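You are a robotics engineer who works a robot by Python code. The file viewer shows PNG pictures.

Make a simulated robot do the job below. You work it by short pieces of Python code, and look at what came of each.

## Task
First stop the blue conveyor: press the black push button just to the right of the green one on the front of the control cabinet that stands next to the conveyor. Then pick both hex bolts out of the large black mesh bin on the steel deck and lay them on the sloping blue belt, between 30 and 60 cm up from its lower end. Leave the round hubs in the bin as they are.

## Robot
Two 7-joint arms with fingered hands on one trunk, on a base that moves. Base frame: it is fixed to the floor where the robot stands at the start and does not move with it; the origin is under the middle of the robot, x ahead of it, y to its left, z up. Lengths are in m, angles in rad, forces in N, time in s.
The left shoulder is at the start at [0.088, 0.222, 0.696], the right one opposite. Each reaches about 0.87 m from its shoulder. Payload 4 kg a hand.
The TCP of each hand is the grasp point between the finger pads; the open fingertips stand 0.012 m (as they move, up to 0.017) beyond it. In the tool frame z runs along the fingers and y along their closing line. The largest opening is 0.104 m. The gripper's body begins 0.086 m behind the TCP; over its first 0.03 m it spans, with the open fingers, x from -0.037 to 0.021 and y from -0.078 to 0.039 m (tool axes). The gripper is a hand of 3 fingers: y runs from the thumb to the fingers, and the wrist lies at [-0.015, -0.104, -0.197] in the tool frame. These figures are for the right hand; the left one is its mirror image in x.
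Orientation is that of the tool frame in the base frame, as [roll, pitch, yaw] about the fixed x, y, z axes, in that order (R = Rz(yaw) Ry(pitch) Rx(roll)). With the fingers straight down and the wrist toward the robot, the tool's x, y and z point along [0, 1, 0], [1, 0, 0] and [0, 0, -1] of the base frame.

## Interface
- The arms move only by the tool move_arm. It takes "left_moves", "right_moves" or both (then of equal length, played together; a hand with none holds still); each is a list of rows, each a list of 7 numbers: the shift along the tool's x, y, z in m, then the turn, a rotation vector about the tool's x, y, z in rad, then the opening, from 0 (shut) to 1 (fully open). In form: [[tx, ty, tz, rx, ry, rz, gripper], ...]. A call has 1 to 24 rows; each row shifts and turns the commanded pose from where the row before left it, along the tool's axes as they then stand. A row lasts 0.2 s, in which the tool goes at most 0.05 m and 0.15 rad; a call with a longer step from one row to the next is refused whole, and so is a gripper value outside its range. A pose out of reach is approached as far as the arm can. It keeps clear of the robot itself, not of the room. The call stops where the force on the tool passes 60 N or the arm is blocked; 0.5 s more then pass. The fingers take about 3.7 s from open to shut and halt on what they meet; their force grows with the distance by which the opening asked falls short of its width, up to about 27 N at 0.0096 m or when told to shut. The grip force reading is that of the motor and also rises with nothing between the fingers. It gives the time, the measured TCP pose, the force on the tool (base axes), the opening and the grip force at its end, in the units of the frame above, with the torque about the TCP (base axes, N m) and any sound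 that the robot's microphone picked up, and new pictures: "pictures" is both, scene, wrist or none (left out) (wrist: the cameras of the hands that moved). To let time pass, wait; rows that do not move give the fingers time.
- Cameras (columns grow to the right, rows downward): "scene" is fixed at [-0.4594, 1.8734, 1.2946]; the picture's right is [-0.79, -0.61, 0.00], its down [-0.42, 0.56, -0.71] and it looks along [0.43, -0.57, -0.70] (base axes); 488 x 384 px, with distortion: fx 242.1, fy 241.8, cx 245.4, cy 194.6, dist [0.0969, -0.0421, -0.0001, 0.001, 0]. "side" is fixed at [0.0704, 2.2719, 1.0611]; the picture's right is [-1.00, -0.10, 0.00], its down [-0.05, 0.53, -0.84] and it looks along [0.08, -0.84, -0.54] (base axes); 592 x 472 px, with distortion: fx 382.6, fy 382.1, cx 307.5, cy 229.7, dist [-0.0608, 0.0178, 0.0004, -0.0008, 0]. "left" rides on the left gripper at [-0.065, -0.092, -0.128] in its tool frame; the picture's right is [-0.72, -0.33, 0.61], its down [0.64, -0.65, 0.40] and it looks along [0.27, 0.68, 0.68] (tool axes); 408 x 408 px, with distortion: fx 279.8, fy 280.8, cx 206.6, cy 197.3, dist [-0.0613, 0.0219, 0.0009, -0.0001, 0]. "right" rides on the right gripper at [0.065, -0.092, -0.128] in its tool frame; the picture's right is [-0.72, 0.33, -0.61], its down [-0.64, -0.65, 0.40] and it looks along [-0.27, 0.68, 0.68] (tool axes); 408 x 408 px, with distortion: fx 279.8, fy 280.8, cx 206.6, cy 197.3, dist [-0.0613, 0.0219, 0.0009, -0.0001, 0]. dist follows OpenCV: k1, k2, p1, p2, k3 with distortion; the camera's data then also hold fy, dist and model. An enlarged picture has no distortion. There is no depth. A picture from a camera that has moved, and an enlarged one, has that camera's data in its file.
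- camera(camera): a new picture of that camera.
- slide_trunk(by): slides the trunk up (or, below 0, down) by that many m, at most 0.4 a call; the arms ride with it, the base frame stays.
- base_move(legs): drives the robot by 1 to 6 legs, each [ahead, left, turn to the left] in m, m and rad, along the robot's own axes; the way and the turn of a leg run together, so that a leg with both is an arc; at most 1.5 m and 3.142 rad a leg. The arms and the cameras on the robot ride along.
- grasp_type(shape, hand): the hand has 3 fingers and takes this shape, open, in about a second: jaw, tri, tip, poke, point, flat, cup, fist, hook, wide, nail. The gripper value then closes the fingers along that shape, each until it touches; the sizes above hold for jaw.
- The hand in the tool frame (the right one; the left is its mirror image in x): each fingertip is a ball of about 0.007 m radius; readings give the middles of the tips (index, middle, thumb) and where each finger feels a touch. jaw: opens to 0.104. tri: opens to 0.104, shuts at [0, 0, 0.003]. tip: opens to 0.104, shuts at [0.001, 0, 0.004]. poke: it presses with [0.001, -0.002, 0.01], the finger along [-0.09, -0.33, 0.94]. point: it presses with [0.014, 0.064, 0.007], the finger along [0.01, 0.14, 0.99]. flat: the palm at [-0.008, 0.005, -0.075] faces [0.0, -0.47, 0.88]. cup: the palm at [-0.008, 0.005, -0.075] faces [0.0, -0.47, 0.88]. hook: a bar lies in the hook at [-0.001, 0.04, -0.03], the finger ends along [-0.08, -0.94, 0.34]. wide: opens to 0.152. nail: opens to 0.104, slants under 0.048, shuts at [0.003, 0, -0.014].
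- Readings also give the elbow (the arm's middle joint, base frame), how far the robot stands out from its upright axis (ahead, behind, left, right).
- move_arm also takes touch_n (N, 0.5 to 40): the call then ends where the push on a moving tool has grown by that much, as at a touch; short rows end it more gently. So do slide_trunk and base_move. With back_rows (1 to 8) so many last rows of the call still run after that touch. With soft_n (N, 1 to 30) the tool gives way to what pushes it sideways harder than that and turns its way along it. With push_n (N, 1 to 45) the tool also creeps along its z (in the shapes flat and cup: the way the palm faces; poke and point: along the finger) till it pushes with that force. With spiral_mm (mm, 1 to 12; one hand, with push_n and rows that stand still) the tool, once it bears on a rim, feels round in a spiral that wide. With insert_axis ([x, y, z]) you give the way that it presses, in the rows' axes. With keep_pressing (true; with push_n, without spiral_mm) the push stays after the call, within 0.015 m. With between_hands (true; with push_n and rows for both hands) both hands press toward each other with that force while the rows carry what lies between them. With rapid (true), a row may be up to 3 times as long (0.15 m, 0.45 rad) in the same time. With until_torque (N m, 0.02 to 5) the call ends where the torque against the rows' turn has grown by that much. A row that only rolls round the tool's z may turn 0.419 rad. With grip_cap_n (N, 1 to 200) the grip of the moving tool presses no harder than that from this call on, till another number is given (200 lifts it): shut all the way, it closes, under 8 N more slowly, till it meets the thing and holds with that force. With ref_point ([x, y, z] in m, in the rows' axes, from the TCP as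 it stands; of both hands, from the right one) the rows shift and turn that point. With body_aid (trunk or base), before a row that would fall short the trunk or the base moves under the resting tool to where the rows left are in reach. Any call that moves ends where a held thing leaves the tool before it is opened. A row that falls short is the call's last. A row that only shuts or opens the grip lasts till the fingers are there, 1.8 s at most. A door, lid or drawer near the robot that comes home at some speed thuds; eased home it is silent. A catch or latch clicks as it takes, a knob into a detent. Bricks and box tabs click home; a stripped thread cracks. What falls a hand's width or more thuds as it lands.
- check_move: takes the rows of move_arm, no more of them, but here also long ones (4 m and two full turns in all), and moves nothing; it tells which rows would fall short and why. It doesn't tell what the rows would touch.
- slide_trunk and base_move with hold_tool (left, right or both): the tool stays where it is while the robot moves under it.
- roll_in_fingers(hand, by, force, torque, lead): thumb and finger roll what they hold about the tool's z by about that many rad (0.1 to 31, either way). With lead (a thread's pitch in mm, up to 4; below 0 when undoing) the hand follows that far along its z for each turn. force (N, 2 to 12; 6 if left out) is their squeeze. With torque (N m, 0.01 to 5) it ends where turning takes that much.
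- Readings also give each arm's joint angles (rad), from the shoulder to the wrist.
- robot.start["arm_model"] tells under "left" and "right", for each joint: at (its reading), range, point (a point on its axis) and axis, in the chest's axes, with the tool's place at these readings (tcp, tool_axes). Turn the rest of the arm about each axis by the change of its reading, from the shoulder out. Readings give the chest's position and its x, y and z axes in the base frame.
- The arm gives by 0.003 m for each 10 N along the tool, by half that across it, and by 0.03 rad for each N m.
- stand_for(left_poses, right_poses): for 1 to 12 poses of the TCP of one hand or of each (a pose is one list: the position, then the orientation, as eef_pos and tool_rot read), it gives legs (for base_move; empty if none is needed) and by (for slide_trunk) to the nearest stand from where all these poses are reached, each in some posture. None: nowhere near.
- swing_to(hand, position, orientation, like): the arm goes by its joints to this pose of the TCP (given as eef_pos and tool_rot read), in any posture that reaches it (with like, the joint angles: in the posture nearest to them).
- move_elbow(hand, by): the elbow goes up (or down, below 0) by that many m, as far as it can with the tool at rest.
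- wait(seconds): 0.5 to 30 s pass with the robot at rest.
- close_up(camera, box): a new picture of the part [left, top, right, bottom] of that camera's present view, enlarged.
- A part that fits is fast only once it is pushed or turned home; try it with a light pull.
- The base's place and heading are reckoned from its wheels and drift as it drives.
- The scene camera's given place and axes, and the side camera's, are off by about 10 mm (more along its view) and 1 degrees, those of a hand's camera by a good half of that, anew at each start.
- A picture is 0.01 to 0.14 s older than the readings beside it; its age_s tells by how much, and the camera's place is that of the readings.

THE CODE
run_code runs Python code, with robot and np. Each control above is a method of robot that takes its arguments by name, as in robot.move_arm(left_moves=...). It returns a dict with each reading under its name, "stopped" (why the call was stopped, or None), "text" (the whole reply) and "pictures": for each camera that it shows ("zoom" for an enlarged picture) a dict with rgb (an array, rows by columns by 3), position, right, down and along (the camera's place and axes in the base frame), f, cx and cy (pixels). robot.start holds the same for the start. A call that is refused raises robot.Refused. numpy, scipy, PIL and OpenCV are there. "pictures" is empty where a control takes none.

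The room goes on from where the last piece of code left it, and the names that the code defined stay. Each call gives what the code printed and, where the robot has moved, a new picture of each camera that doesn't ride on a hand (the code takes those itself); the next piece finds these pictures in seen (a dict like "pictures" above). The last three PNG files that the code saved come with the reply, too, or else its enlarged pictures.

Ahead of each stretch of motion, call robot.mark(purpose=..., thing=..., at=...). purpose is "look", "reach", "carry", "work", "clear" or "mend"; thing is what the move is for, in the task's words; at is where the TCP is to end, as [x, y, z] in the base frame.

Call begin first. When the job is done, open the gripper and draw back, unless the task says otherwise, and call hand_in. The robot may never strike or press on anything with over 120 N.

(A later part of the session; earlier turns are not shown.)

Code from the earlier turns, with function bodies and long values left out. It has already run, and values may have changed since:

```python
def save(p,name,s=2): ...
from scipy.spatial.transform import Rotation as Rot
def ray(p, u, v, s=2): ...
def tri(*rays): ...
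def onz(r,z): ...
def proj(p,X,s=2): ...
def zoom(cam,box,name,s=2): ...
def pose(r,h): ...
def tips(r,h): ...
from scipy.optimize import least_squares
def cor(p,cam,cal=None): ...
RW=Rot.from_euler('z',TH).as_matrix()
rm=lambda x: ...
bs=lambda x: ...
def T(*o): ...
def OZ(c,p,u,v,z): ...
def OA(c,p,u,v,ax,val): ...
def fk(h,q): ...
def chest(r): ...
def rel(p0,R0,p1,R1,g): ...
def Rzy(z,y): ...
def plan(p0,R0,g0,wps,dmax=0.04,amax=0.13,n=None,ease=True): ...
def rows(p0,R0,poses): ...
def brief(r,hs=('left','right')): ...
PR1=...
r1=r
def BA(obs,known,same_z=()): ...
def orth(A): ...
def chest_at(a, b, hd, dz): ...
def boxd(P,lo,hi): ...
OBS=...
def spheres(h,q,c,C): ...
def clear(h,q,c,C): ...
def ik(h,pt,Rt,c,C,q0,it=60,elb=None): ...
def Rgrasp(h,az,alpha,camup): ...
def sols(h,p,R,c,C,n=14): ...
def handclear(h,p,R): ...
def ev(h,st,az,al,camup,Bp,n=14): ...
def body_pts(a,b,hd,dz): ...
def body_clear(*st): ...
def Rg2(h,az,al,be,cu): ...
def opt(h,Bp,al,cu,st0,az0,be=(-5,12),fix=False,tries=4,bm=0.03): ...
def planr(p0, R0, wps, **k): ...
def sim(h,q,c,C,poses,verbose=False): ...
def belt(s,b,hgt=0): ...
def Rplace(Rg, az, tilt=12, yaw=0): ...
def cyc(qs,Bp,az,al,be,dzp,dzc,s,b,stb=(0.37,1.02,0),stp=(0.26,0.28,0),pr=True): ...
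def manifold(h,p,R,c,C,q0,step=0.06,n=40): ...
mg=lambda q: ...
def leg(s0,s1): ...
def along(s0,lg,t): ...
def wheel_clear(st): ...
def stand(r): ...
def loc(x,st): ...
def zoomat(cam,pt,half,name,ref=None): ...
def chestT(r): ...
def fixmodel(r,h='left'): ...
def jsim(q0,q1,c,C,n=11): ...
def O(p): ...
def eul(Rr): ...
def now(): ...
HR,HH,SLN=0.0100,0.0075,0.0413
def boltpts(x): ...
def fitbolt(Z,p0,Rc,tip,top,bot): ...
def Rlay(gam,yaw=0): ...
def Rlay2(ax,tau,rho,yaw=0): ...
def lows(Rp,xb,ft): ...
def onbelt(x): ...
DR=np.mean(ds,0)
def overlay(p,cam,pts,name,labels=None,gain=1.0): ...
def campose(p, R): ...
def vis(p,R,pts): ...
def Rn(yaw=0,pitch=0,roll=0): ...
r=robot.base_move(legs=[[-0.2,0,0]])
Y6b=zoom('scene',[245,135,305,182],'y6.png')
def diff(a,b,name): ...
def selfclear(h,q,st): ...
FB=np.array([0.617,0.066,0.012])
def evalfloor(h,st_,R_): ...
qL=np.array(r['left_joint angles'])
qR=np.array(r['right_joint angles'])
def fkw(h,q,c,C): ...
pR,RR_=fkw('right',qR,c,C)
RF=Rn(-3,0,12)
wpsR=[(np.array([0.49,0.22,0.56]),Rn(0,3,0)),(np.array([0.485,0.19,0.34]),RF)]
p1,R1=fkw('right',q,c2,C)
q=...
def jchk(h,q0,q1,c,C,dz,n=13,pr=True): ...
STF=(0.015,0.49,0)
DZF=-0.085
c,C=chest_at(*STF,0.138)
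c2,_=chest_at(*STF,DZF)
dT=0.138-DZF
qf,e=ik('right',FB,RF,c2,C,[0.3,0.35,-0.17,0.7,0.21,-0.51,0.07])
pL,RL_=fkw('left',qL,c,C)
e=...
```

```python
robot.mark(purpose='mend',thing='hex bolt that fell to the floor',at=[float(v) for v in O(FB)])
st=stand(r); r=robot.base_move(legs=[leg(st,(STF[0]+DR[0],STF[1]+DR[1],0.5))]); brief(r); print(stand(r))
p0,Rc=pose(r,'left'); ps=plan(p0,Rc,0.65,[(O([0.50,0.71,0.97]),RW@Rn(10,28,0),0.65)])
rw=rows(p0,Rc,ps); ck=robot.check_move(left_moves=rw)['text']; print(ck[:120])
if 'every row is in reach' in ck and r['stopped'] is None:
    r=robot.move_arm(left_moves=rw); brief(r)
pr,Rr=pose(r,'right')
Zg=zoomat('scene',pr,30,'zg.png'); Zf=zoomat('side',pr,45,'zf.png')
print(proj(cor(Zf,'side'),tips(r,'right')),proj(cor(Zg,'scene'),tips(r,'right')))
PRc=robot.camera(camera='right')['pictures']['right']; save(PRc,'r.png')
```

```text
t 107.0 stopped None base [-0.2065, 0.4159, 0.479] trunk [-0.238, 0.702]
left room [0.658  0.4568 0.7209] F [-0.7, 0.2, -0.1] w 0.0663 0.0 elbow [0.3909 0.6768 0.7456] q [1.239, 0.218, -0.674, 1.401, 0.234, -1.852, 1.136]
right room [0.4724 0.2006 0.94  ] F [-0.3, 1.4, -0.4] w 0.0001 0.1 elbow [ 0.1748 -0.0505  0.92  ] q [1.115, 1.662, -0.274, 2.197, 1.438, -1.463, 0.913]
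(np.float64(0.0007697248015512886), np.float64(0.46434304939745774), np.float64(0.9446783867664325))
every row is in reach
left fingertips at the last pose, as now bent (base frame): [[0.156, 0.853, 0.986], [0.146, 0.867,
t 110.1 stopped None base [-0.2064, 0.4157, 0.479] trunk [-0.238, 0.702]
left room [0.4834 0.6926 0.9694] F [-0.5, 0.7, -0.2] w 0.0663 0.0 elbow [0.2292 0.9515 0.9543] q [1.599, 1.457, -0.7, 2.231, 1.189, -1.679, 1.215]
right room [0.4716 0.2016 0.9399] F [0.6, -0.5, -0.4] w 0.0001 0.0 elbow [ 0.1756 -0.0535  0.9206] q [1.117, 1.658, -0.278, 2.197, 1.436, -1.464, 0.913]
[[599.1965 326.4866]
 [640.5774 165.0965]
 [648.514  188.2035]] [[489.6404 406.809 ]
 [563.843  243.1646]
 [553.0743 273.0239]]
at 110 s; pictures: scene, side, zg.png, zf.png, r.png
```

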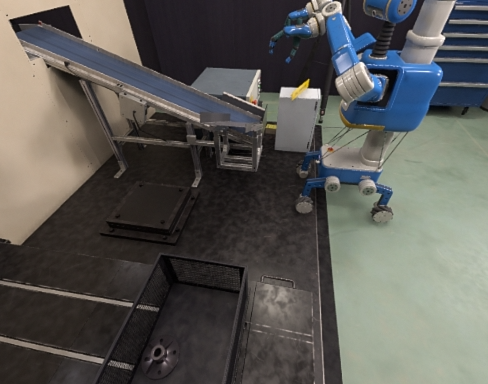

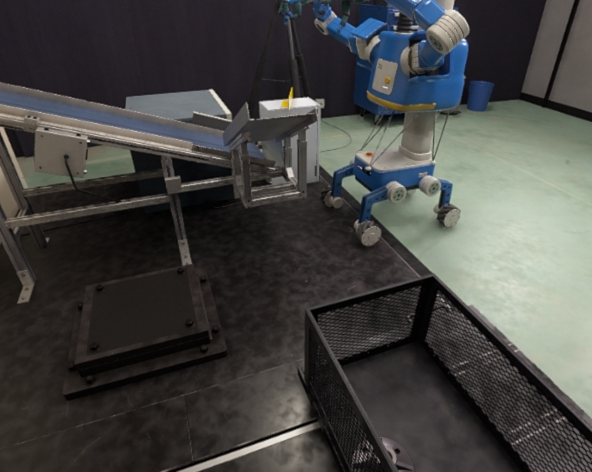

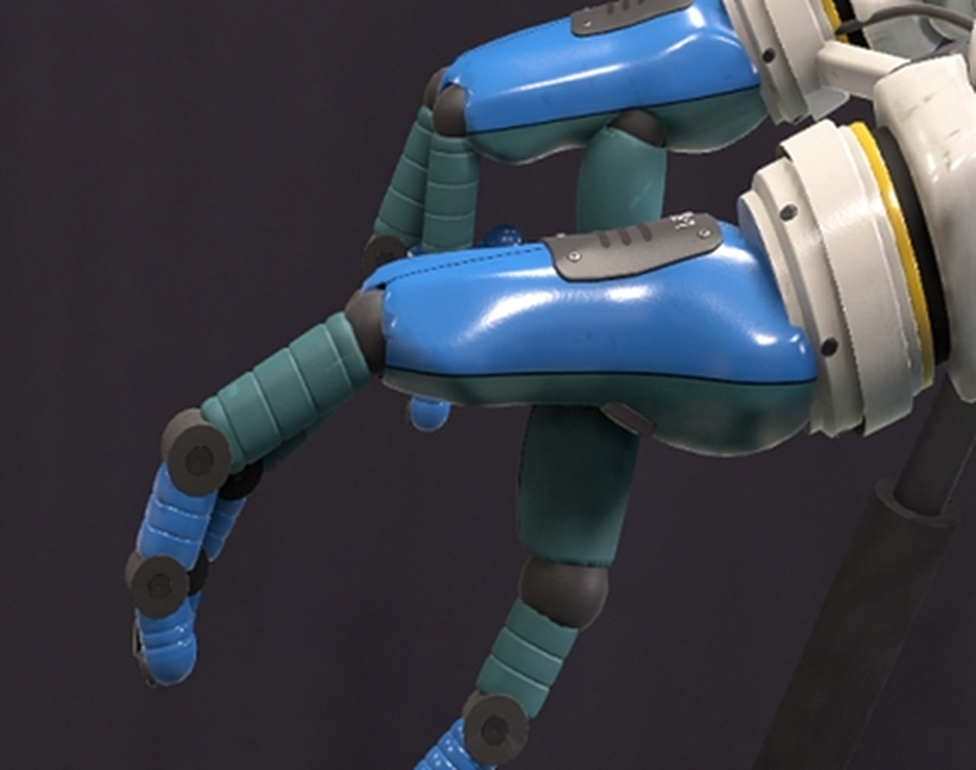

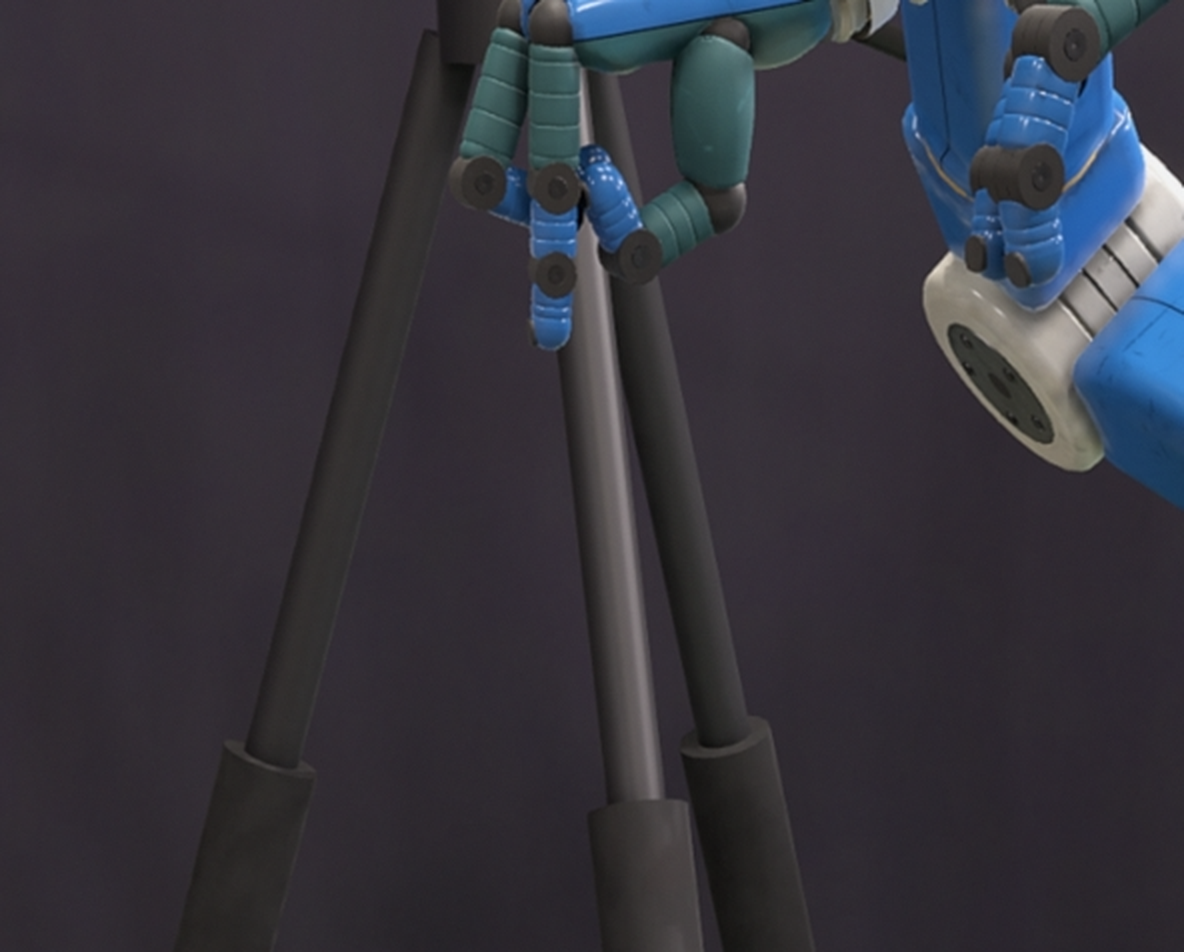

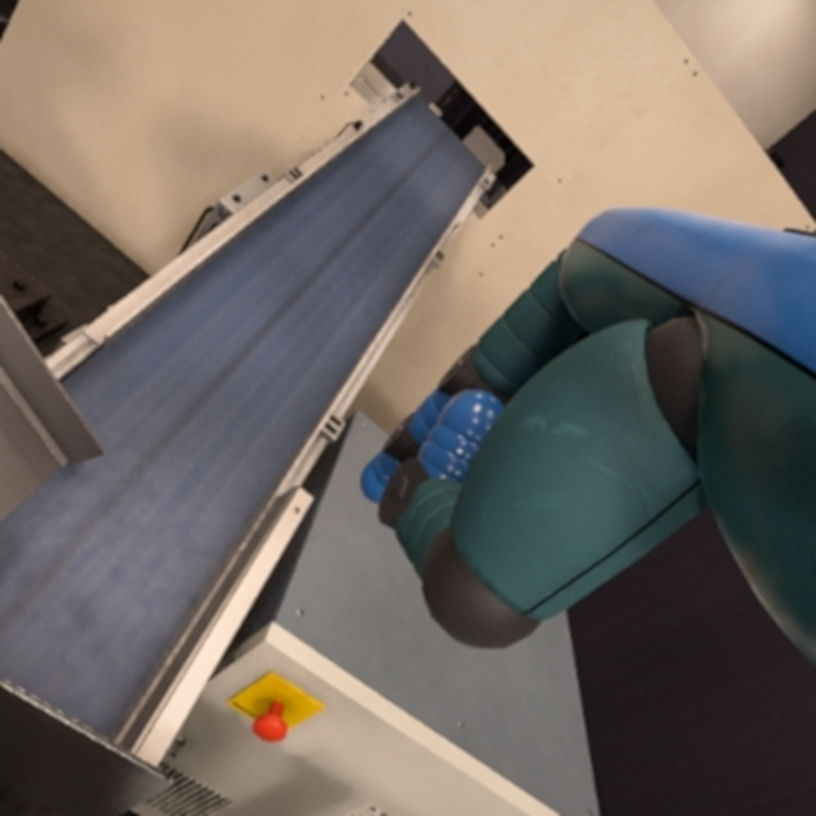

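```python
x,e=T(('side',Zf,551,330),('scene',Zg,429,411)); DR=(rm(tips(r,'right')[0])-x); print(DR,e); DR[2]=0
c,C=chestT(r); qR=np.array(r['right_joint angles']); qL=np.array(r['left_joint angles']); c2=c-[0,0,dT]; print(c)
qf,e=ik('right',FB,RF,c2,C,[0.3,0.42,-0.13,0.85,0.25,-0.57,0.07]); print(qf,e,clear('right',qf,c2,C)[0])
low=np.array([0.445,0.18,0.47])
qlow,w,el,e=sim('right',qf,c2,C,planr(FB,RF,[(FB+[0,0,0.04],RF),(np.array([0.53,0.12,0.10]),RF),(low-[0,0,dT],RF)])); print(qlow.round(2),w,e,selfclear('right',qlow,(0,0,0,DZF)))
w=jchk('right',qR,qlow,c,C,0.138,17,False); wl=jchk('left',qL,qL,c2,C,0,1,False); print(w,wl)
if w[0]>0.035 and wl[0]>0.04:
    r=robot.swing_to(hand='right',position=[float(v) for v in O(low)],orientation=eul(RF),like=[float(v) for v in qlow]); brief(r)
    PRd=robot.camera(camera='right')['pictures']['right']; save(PRd,'r.png')
    qR=np.array(r['right_joint angles']); c,C=chestT(r)
    print([jchk('right',qR,qR,c-[0,0,d],C,0,1,False) for d in (0,0.05,0.1,0.15,dT)],selfclear('right',qR,(0,0,0,DZF)))
```

```text
[-0.0206 -0.0097 -0.0001] [0.0001, 0.0001]
[0.0054 0.4776 0.8268]
[ 0.3099  0.4338 -0.1247  0.9309  0.2217 -0.6039  0.084 ] 3.834130399232158e-05 (0.046, 'cab', 'knuck')
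[-0.17  0.46 -0.08  2.33  0.1  -1.52  0.27] (0.046, 'cab', 'knuck') 4.133762443562683e-05 (0.064, 'legR', 'cam')
(0.045, 'endpl', 'tips') (0.074, 'chN11', 'tips')
t 113.7 stopped None base [-0.2064, 0.4157, 0.479] trunk [-0.238, 0.702]
left room [0.4834 0.6929 0.9693] F [-0.6, 0.1, -0.1] w 0.0663 0.1 elbow [0.2325 0.9542 0.954 ] q [1.595, 1.454, -0.696, 2.231, 1.187, -1.681, 1.215]
right room [0.4235 0.1697 0.4701] F [0.3, -1.0, -0.5] w 0.0001 0.1 elbow [0.0518 0.1061 0.5349] q [-0.159, 0.452, -0.086, 2.306, 0.089, -1.51, 0.265]
[(0.074, 'endpl', 'tips'), (0.073, 'endpl', 'tips'), (0.073, 'endpl', 'tips'), (0.073, 'endpl', 'tips'), (0.088, 'endpl', 'tips')] (0.062, 'legR', 'cam')
at 114 s; pictures: scene, side, r.png
```

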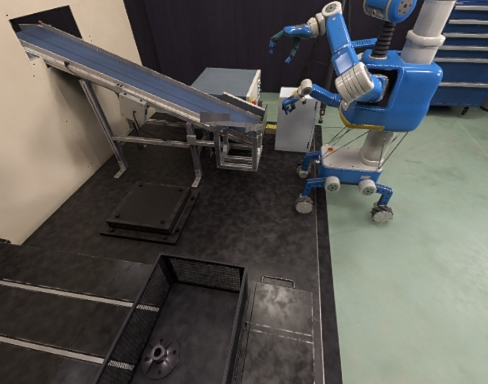

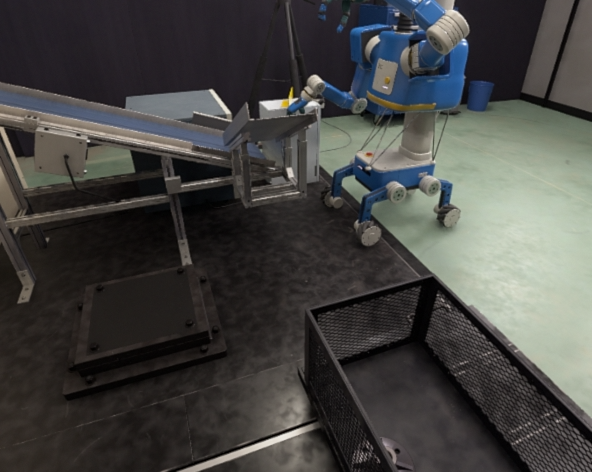

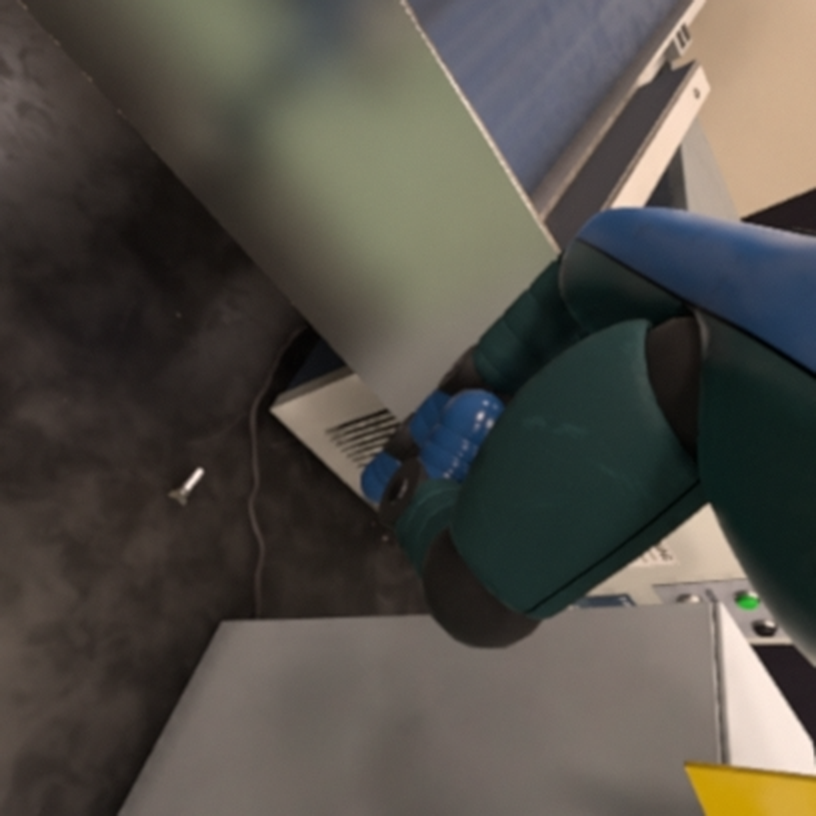

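```python
ZR1=zoomat('right',O(FB),34,'zr1.png',PRd)
r=robot.slide_trunk(by=-dT); brief(r)
if r['stopped'] is None:
    r=robot.grasp_type(shape='tip',hand='right'); print(r['right_fingertips'],r['right_grip_width'])
PRe=robot.camera(camera='right')['pictures']['right']; overlay(PRe,'right',[],'r.png',gain=0.7)
ZR2=zoomat('right',O(FB),34,'zr2.png',PRe); rT=r
```

```text
t 116.9 stopped None base [-0.2063, 0.4157, 0.479] trunk [-0.015, 0.925]
left room [0.4836 0.6917 0.7483] F [-0.8, -0.2, 0.3] w 0.0663 0.0 elbow [0.2243 0.9557 0.7331] q [1.6, 1.466, -0.698, 2.241, 1.196, -1.679, 1.222]
right room [0.425  0.1694 0.2475] F [-1.0, -0.7, 0.6] w 0.0001 0.2 elbow [0.0461 0.1104 0.3127] q [-0.168, 0.454, -0.086, 2.314, 0.087, -1.508, 0.267]
[[0.0005, 0.0561, 0.0027], [-0.0085, -0.0033, -0.0475], [0.0018, -0.0553, 0.0029]] 0.0943
at 118 s; pictures: scene, side, zr1.png, r.png, zr2.png
```

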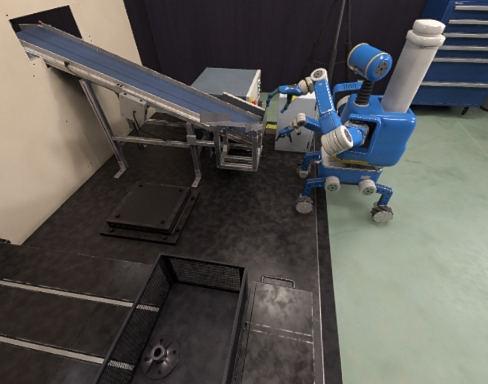

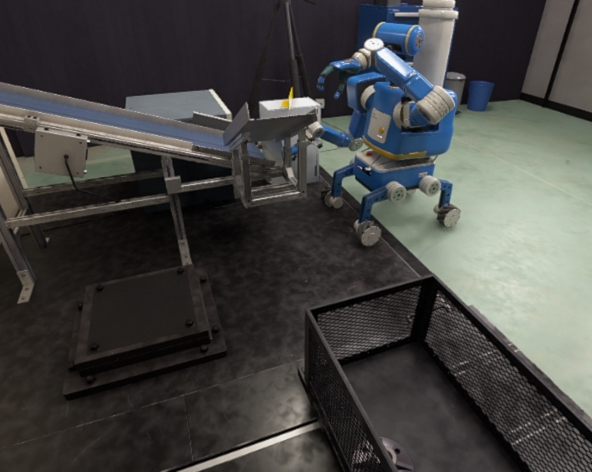

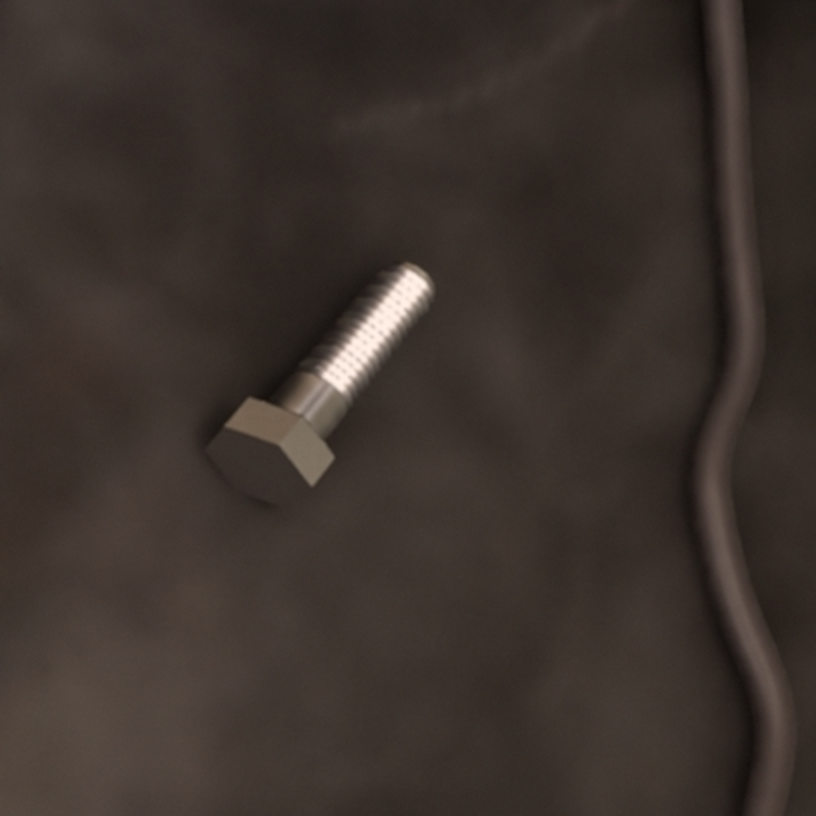

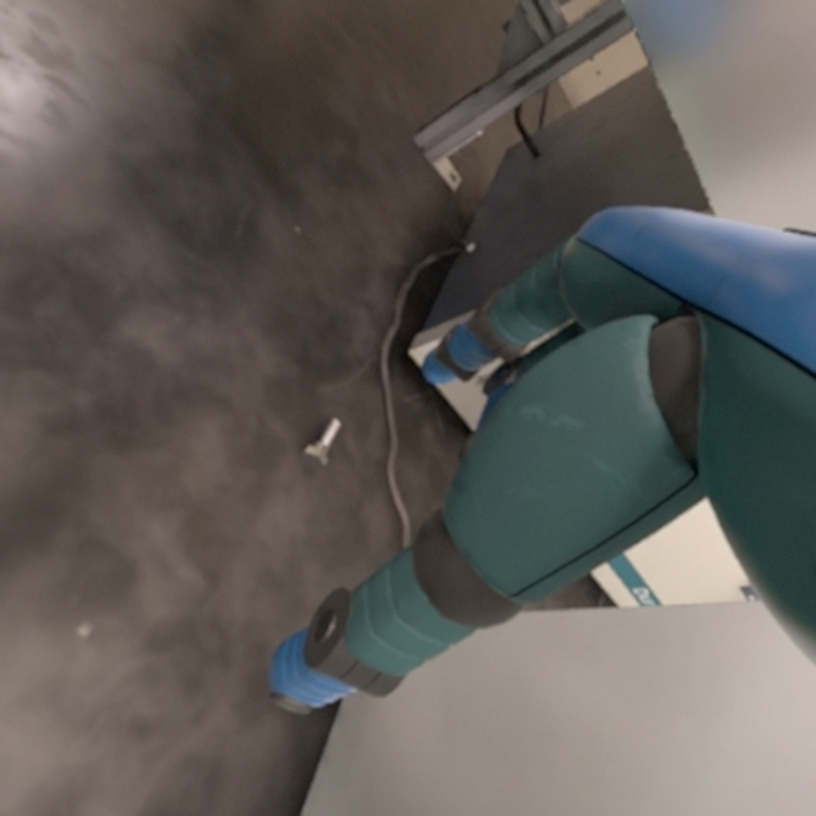

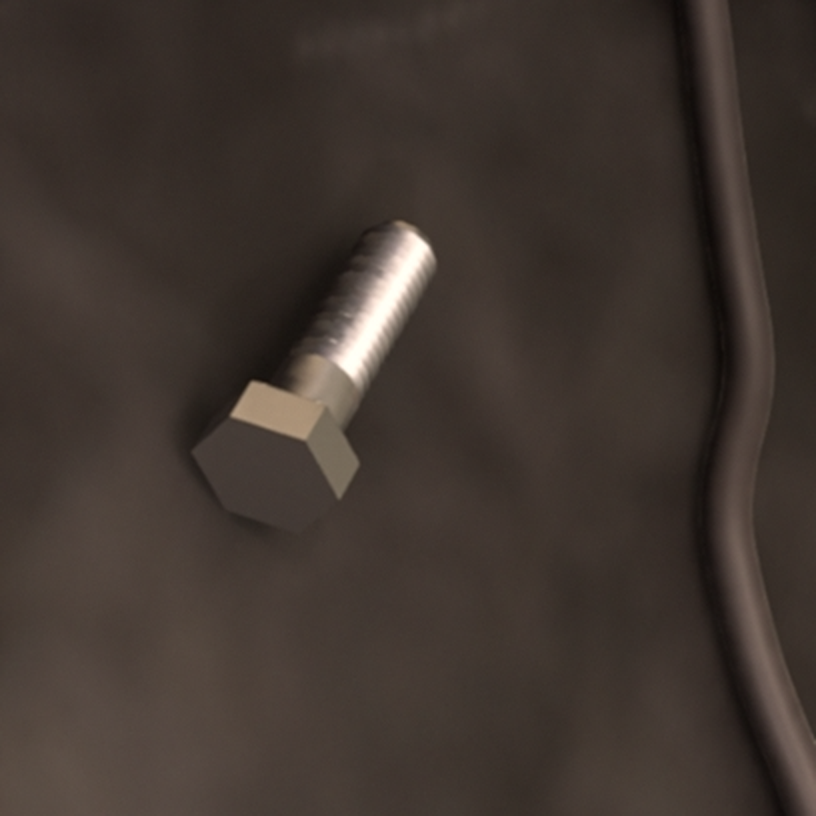

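```python
print(T(('right',ZR1,259,468),('right',ZR2,266,474)),T(('right',ZR1,409,283),('right',ZR2,400,252)))
for Z,h_,t_ in ((ZR1,(259,468),(409,283)),(ZR2,(266,474),(400,252))):
    H_=OZ('right',Z,*h_,0.0095);T_=OZ('right',Z,*t_,0.0055); print(H_,T_,np.linalg.norm(T_-H_),np.degrees(np.arctan2(*(T_-H_)[[1,0]])))
print('scene+DR',OZ('scene',Y6b,338,343,0.0095)+DR)
pp,RR=pose(rT,'right'); CAMPR=pose(r1,'right')[1].T@(PR1['position']-pose(r1,'right')[0]); CAMRR=pose(r1,'right')[1].T@orth(np.stack([PR1['right'],PR1['down'],PR1['along']],1))
def nowR():
    P_=robot.camera(camera='right')['pictures']['right']; R=orth(np.stack([P_['right'],P_['down'],P_['along']],1))@CAMRR.T
    return P_['position']-R@CAMPR,R,P_
yawF=np.degrees(np.arctan2(*(T_-H_)[[1,0]])); RF=Rn(yawF,0,12); mid=(H_+T_)/2
p0,Rc,Pn=nowR(); c,C=chestT(r); qR=np.array(r['right_joint angles'])
tg=np.array([mid[0],mid[1],0.008])-RF@[0.001,0,0.003]
ps=plan(p0,Rc,1,[(bs(tg+[-0.06,0.035,0.085]),RW@RF,0.8),(bs(tg+[0,0,0.028]),RW@RF,0.72)],n=10)
o=sim('right',qR,c,C,[(rm(p)-DR,RW.T@R) for p,R,g in ps]); print(o,selfclear('right',o[0],(0,0,0,DZF)))
rw=rows(p0,Rc,ps); ck=robot.check_move(right_moves=rw)['text']; print(ck[:200])
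if 'every row is in reach' in ck and o[1][0]>0.03:
    r=robot.move_arm(right_moves=rw); brief(r,['right']); print(r['right_fingertips'])
    p0,Rc,Pn=nowR(); ZR3=zoomat('right',bs(mid+[0,0,0.01]),100,'zr.png',Pn); Zg=zoomat('scene',bs(mid-DR+[-0.02,0,0.02]),22,'zg.png')
    print(proj(cor(ZR3,'right'),[bs(H_),bs(T_)]),proj(cor(ZR3,'right'),p0+np.array(r['right_fingertips'])@Rc.T)); print(proj(cor(Zg,'scene'),p0+np.array(r['right_fingertips'])@Rc.T-bs(DR)))
```

```text
(array([0.5655, 0.0775, 0.0209]), [0.0005, 0.0005]) (array([0.6119, 0.0724, 0.0159]), [0.0006, 0.0006])
[0.5705 0.0741 0.0095] [0.6174 0.0694 0.0055] 0.04722787626137674 -5.699518285852656
[0.573  0.0709 0.0095] [0.62   0.0661 0.0055] 0.04736325075588582 -5.7261500403841135
scene+DR [0.5702 0.056  0.0095]
(array([ 0.2565,  0.4248, -0.0999,  1.1046,  0.1394, -0.739 ,  0.1775]), (0.049, 'cab', 'knuck'), array([0.209 , 0.1344, 0.3293]), np.float64(0.00018928036407516276)) (0.062, 'legR', 'elbow')
every row is in reach
right fingertips at the last pose, as now bent (base frame): [[0.555, 0.344, 0.034], [0.499, 0.325, 0.085], [0.448, 0.304, 0.036]]
t 122.9 stopped None base [-0.2064, 0.4157, 0.478] trunk [-0.015, 0.925]
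right room [0.5959 0.0676 0.037 ] F [-0.6, 0.6, -0.2] w 0.0756 0.0 elbow [0.193  0.1255 0.3286] q [0.279, 0.41, -0.101, 1.052, 0.117, -0.723, 0.183]
[[0.001, 0.0464, 0.0044], [-0.0085, -0.0033, -0.0475], [0.0, -0.0444, 0.0028]]
[[314.8355 535.2212]
 [417.8917 312.9764]] [[577.25   194.9668]
 [792.7898 335.8307]
 [376.544  674.0307]]
[[351.955  360.7617]
 [475.017  271.1043]
 [571.2723 390.5571]]
at 123 s; pictures: scene, side, zr.png, zg.png
```

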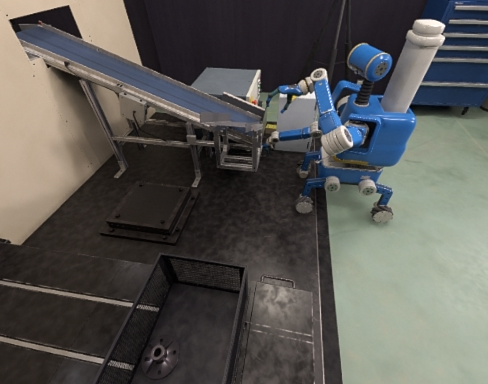

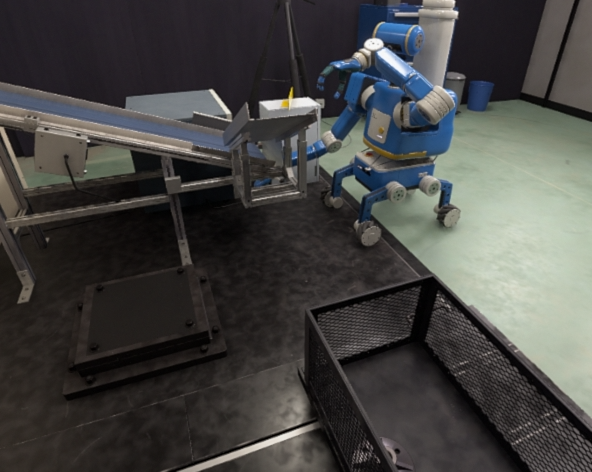

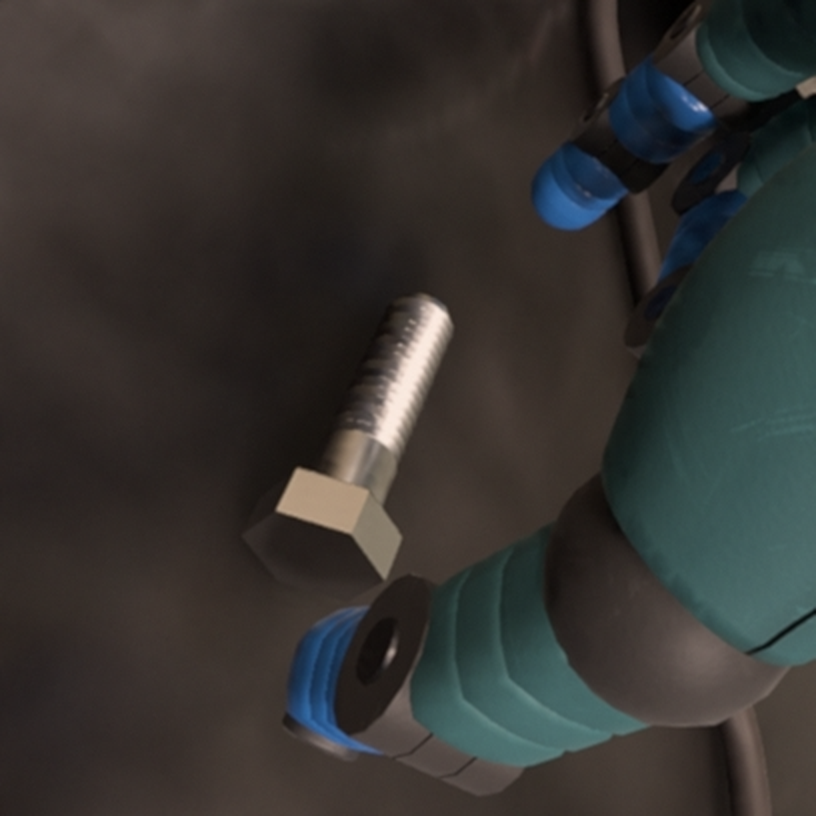

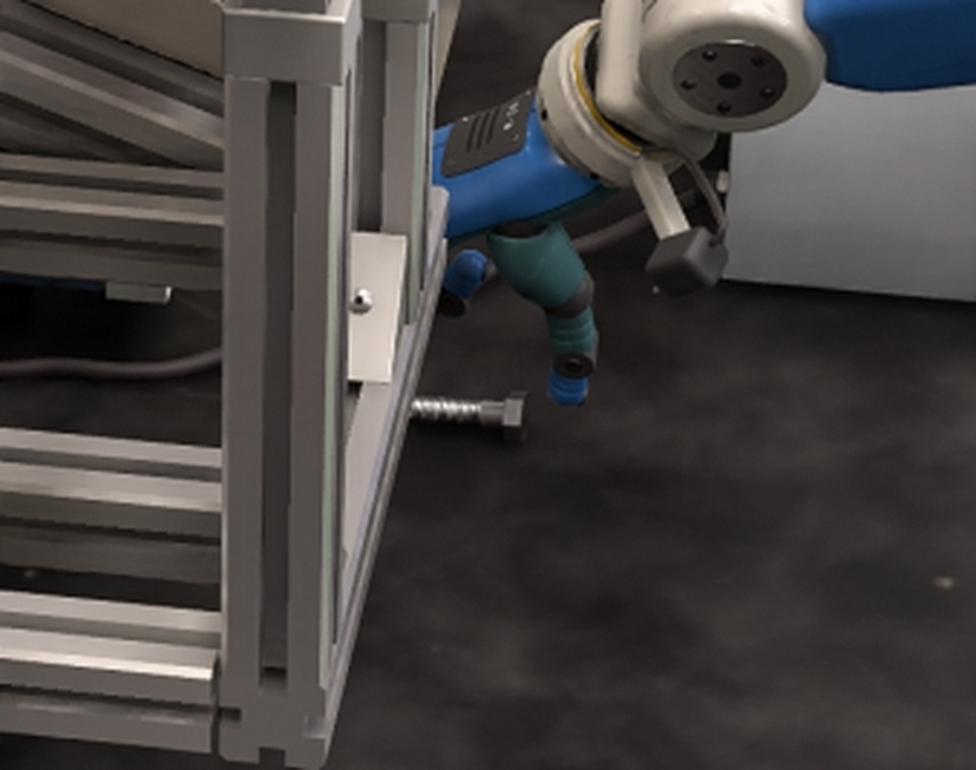

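```python
print(T(('right',ZR1,259,468),('right',ZR2,266,474),('right',ZR3,314,558)),T(('right',ZR1,409,283),('right',ZR2,400,252),('right',ZR3,421,320)))
for fz in (0,0.004,0.008):
    H3=OZ('right',ZR3,314,558,0.0095+fz);T3=OZ('right',ZR3,421,320,0.0055+fz); a=OZ('right',ZR3,243,536,0.0095+fz);b=OZ('right',ZR3,385,581,0.0095+fz)
    print(fz,H3,T3,np.linalg.norm(T3-H3),np.linalg.norm(a-b),np.degrees(np.arctan2(*(T3-H3)[[1,0]])), 'in scene',proj(cor(Zg,'scene'),bs(H3-DR)))
ft=p0+np.array(r['right_fingertips'])@Rc.T
print(rm(ft[0]),rm(ft[2]),OZ('right',ZR3,570,193,ft[0][2]),OZ('right',ZR3,352,675,ft[2][2]))
```

```text
(array([0.5649, 0.0778, 0.0217]), [0.0006, 0.0004, 0.0002]) (array([0.6115, 0.0724, 0.0161]), [0.0008, 0.0004, 0.0004])
0 [0.5701 0.0694 0.0095] [0.6193 0.0649 0.0055] 0.04955703894890929 0.027503547920495246 -5.216489306046425 in scene [[522.8001 435.9312]]
0.004 [0.5683 0.0721 0.0135] [0.6162 0.0677 0.0095] 0.04822075349997766 0.02670316777413537 -5.302313763332046 in scene [[526.6394 432.0472]]
0.008 [0.5666 0.0749 0.0175] [0.6131 0.0705 0.0135] 0.04688483837205586 0.025902787627775536 -5.393064679843203 in scene [[530.4961 428.1455]]
[0.6417 0.0633 0.0338] [0.5513 0.072  0.0356] [0.6406 0.0651 0.0338] [0.5496 0.0756 0.0356]
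at 123 s; pictures: none, as the robot has not moved
```

```python
def fitfree(views,x0pos,axis0):
    best=None
    for sg in (1,-1):
      for r0 in np.arange(0,6.28,1.05):
        def res(x):
            Rb,f=boltpts(x); out=[]
            for cam,Z,tip,top,bot in views:
                Pn=[x[:3]]+[f(sg*k,SLN) for k in top]+[f(sg*k,SLN+HH) for k in bot]
                out+=list(((proj(cor(Z,cam),np.array(Pn)@RW.T)-np.array([tip]+list(top.values())+list(bot.values())))/2).ravel())
            return np.array(out)
        s=least_squares(res,np.r_[x0pos,(Rot.from_matrix(Rzy(axis0,[0,0,1]))*Rot.from_euler('z',r0)).as_rotvec()],x_scale=[.01]*3+[1]*3)
        if best is None or s.cost<best.cost: best=s
    Rb,f=boltpts(best.x); print('cost %.1f'%best.cost,'tip',best.x[:3],'head end',best.x[:3]+Rb[:,2]*(SLN+HH),'axis',Rb[:,2],'corner z',np.round([f(k,SLN)[2] for k in range(6)],4)); return best.x
v3=('right',ZR3,(421,320),{1:(298,467),2:(368,490),3:(402,539)},{0:(243,536),1:(277,511),2:(352,533),3:(385,581)})
v2=('right',ZR2,(400,252),{1:(252,380),2:(326,405),3:(359,464)},{0:(193,451),1:(230,416),2:(305,441),3:(339,499)})
xf=fitfree([v3],T3,[-1,0,0]); fitfree([v2],T3,[-1,0,0]); xf2=fitfree([v2,v3],T3,[-1,0,0])
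print('with scene',tri(ray(cor(ZR3,'right'),314,558),(lambda o:(o[0]+bs(DR),o[1]))(ray(cor(Zg,'scene'),522,416)))[0]@RW)
```

```text
cost 5.5 tip [0.6119 0.0715 0.0152] head end [0.5641 0.0783 0.0223] axis [-0.9797  0.1383  0.1454] corner z [0.0141 0.0116 0.0187 0.0282 0.0307 0.0236]
cost 4.7 tip [0.6087 0.0738 0.0194] head end [0.5608 0.0802 0.0264] axis [-0.9811  0.1305  0.1432] corner z [0.0183 0.0158 0.0228 0.0324 0.0349 0.0279]
cost 12.8 tip [0.6128 0.0709 0.0142] head end [0.5648 0.0772 0.0208] axis [-0.9824  0.129   0.1351] corner z [0.0127 0.0102 0.0173 0.0268 0.0293 0.0223]
with scene [0.5681 0.0752 0.021 ]
at 123 s; pictures: none, as the robot has not moved
```

```python
Tt=np.array([0.6130,0.0700,0.0152]);Hh=np.array([0.5655,0.0765,0.0218])
yawF=np.degrees(np.arctan2(*(Tt-Hh)[[1,0]])); RF=Rn(yawF,-1,12); mid=(Tt+Hh)/2
tg=np.array([mid[0],mid[1],0.0185])-RF@[0.001,0.001,0.0036]
ps=[(bs(tg+[0,0,h]),RW@RF,g) for h,g in ((0.011,0.68),(0.005,0.65),(0.002,0.62),(0.0005,0.62),(-0.001,0.62),(-0.002,0.62),(-0.003,0.62))]
r=robot.move_arm(right_moves=rows(p0,Rc,ps),touch_n=2.5); brief(r,['right']); print(r['right_fingertips'],r.get('right_touch'))
p0,Rc,Pn=nowR(); ft=p0+np.array(r['right_fingertips'])@Rc.T; print(rm(ft[0]),rm(ft[2]))
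ZR4=zoomat('right',bs(mid),90,'zr.png',Pn); Zg=zoomat('scene',bs(mid-DR+[-0.02,0,0.02]),22,'zg.png')
print(proj(cor(ZR4,'right'),[bs(Hh),bs(Tt)]),proj(cor(ZR4,'right'),ft))
```

```text
t 125.3 stopped stopped in row 7 (right hand): the force on the tool changed by as much as was asked; the commanded pose now lies on the row's line, as far along as the tool got base [-0.2064, 0.4157, 0.479] trunk [-0.016, 0.924]
right room [0.5883 0.0716 0.0226] F [-0.2, -0.5, 1.7] w 0.0654 0.0 elbow [0.1948 0.1352 0.3234] q [0.281, 0.382, -0.094, 1.009, 0.068, -0.705, 0.225]
[[0.0001, 0.0397, 0.005], [-0.0085, -0.0033, -0.0475], [-0.0001, -0.0395, 0.0035]] [[0.0034, 0.0421, 0.0128], None, None]
[0.6268 0.0655 0.017 ] [0.5484 0.0764 0.0197]
[[362.6073 553.393 ]
 [454.5642 286.2611]] [[503.0843 231.4938]
 [754.645  355.9724]
 [305.0332 694.1661]]
at 125 s; pictures: scene, side, zr.png, zg.png
```

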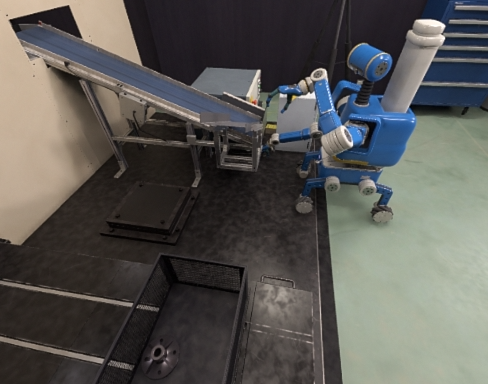

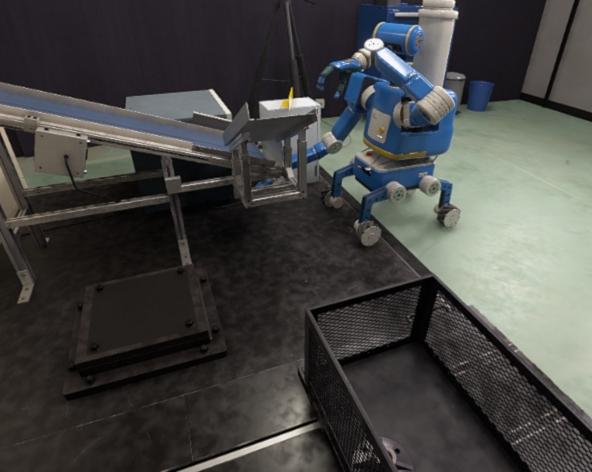

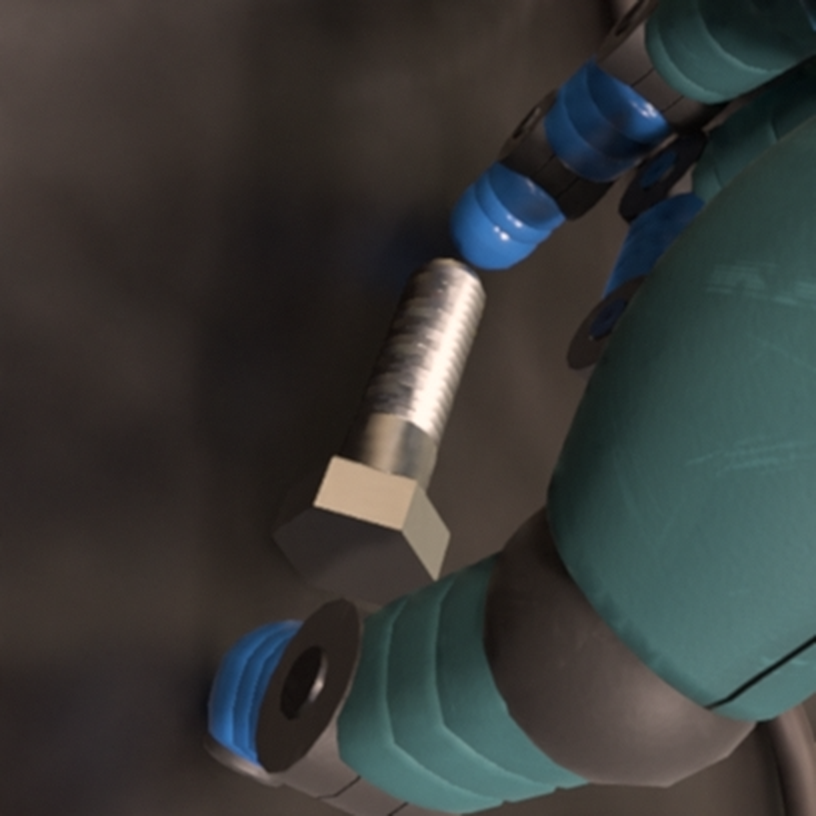

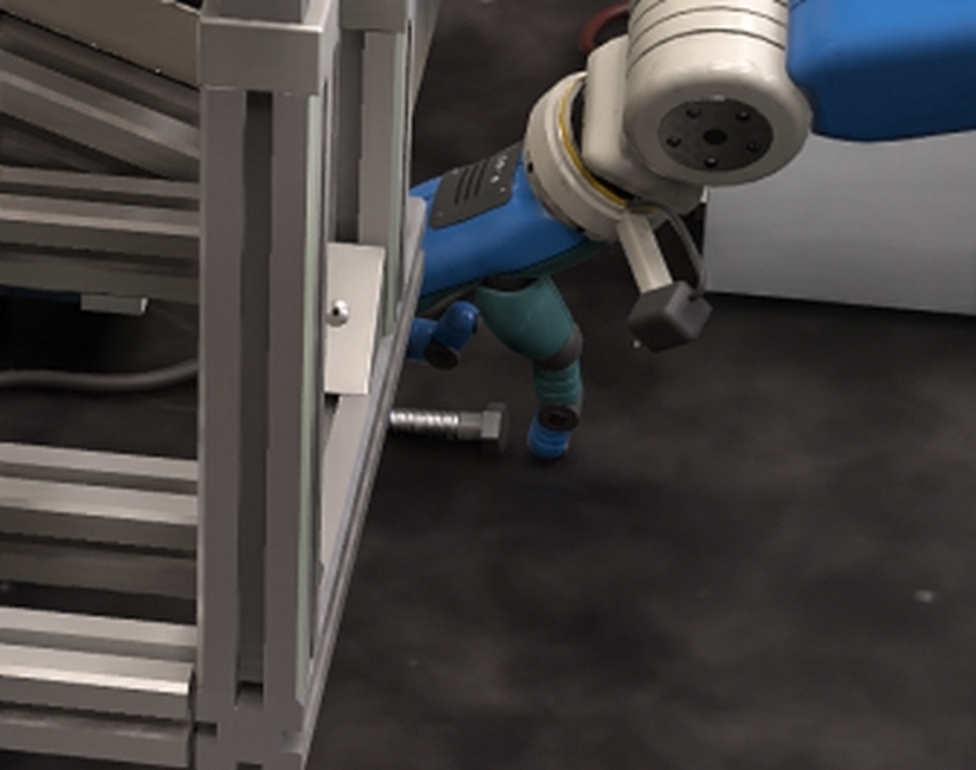

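```python
ps=[(p0+bs([0.0005,0.002,0.0006]),Rc,0.58)]
r=robot.move_arm(right_moves=rows(p0,Rc,ps),grip_cap_n=10); brief(r,['right']); print(r['right_fingertips'],r.get('right_touch'))
p0,Rc,Pn=nowR(); ft=p0+np.array(r['right_fingertips'])@Rc.T
ax_=(Tt-Hh)/np.linalg.norm(Tt-Hh); lat_=np.cross([0,0,1],ax_); lat_/=np.linalg.norm(lat_)
ei=(rm(ft[0])-Tt)@lat_; print('index lat',ei,'z',ft[0][2],'thumb lat',(rm(ft[2])-Hh)@lat_,ft[2][2])
if abs(ei)<0.0016 and ft[0][2]<0.019:
    r=robot.move_arm(right_moves=[[0,0,0,0,0,0,0.5],[0,0,0,0,0,0,0]],grip_cap_n=10); brief(r,['right']); print(r['right_fingertips'],r.get('right_touch'))
    p0,Rc,Pn=nowR(); ft=p0+np.array(r['right_fingertips'])@Rc.T; print(rm(ft[0]),rm(ft[2]))
ZR5=zoomat('right',bs(mid),70,'zr.png',Pn); Zg=zoomat('scene',bs(mid-DR+[-0.02,0,0.02]),22,'zg.png')
```

```text
t 126.6 stopped None base [-0.2063, 0.4158, 0.479] trunk [-0.016, 0.924]
right room [0.5888 0.0725 0.0235] F [-0.3, 1.1, 0.3] w 0.0609 0.1 elbow [0.1948 0.1352 0.3234] q [0.281, 0.382, -0.096, 1.011, 0.07, -0.709, 0.225]
[[-0.0004, 0.0371, 0.0039], [-0.0085, -0.0033, -0.0475], [0.0003, -0.0377, 0.0023]] [[0.003, 0.041, 0.0114], None, None]
index lat -0.0007969962451551594 z 0.01679015937451667 thumb lat 2.3509834909908077e-05 0.019317996497225123
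t 128.8 stopped None base [-0.2063, 0.4158, 0.479] trunk [-0.016, 0.924]
right room [0.5889 0.0724 0.0236] F [0.8, 0.1, 0.8] w 0.0423 9.9 elbow [0.1948 0.1352 0.3234] q [0.281, 0.382, -0.096, 1.011, 0.07, -0.709, 0.225]
[[-0.0008, 0.0291, 0.004], [-0.0087, -0.0028, -0.0529], [0.0001, -0.0284, 0.0022]] [[0.0, 0.0248, 0.0051], None, [0.0002, -0.023, 0.0024]]
[0.6173 0.068  0.017 ] [0.5605 0.0769 0.0194]
at 129 s; pictures: scene, side, zr.png, zg.png
```

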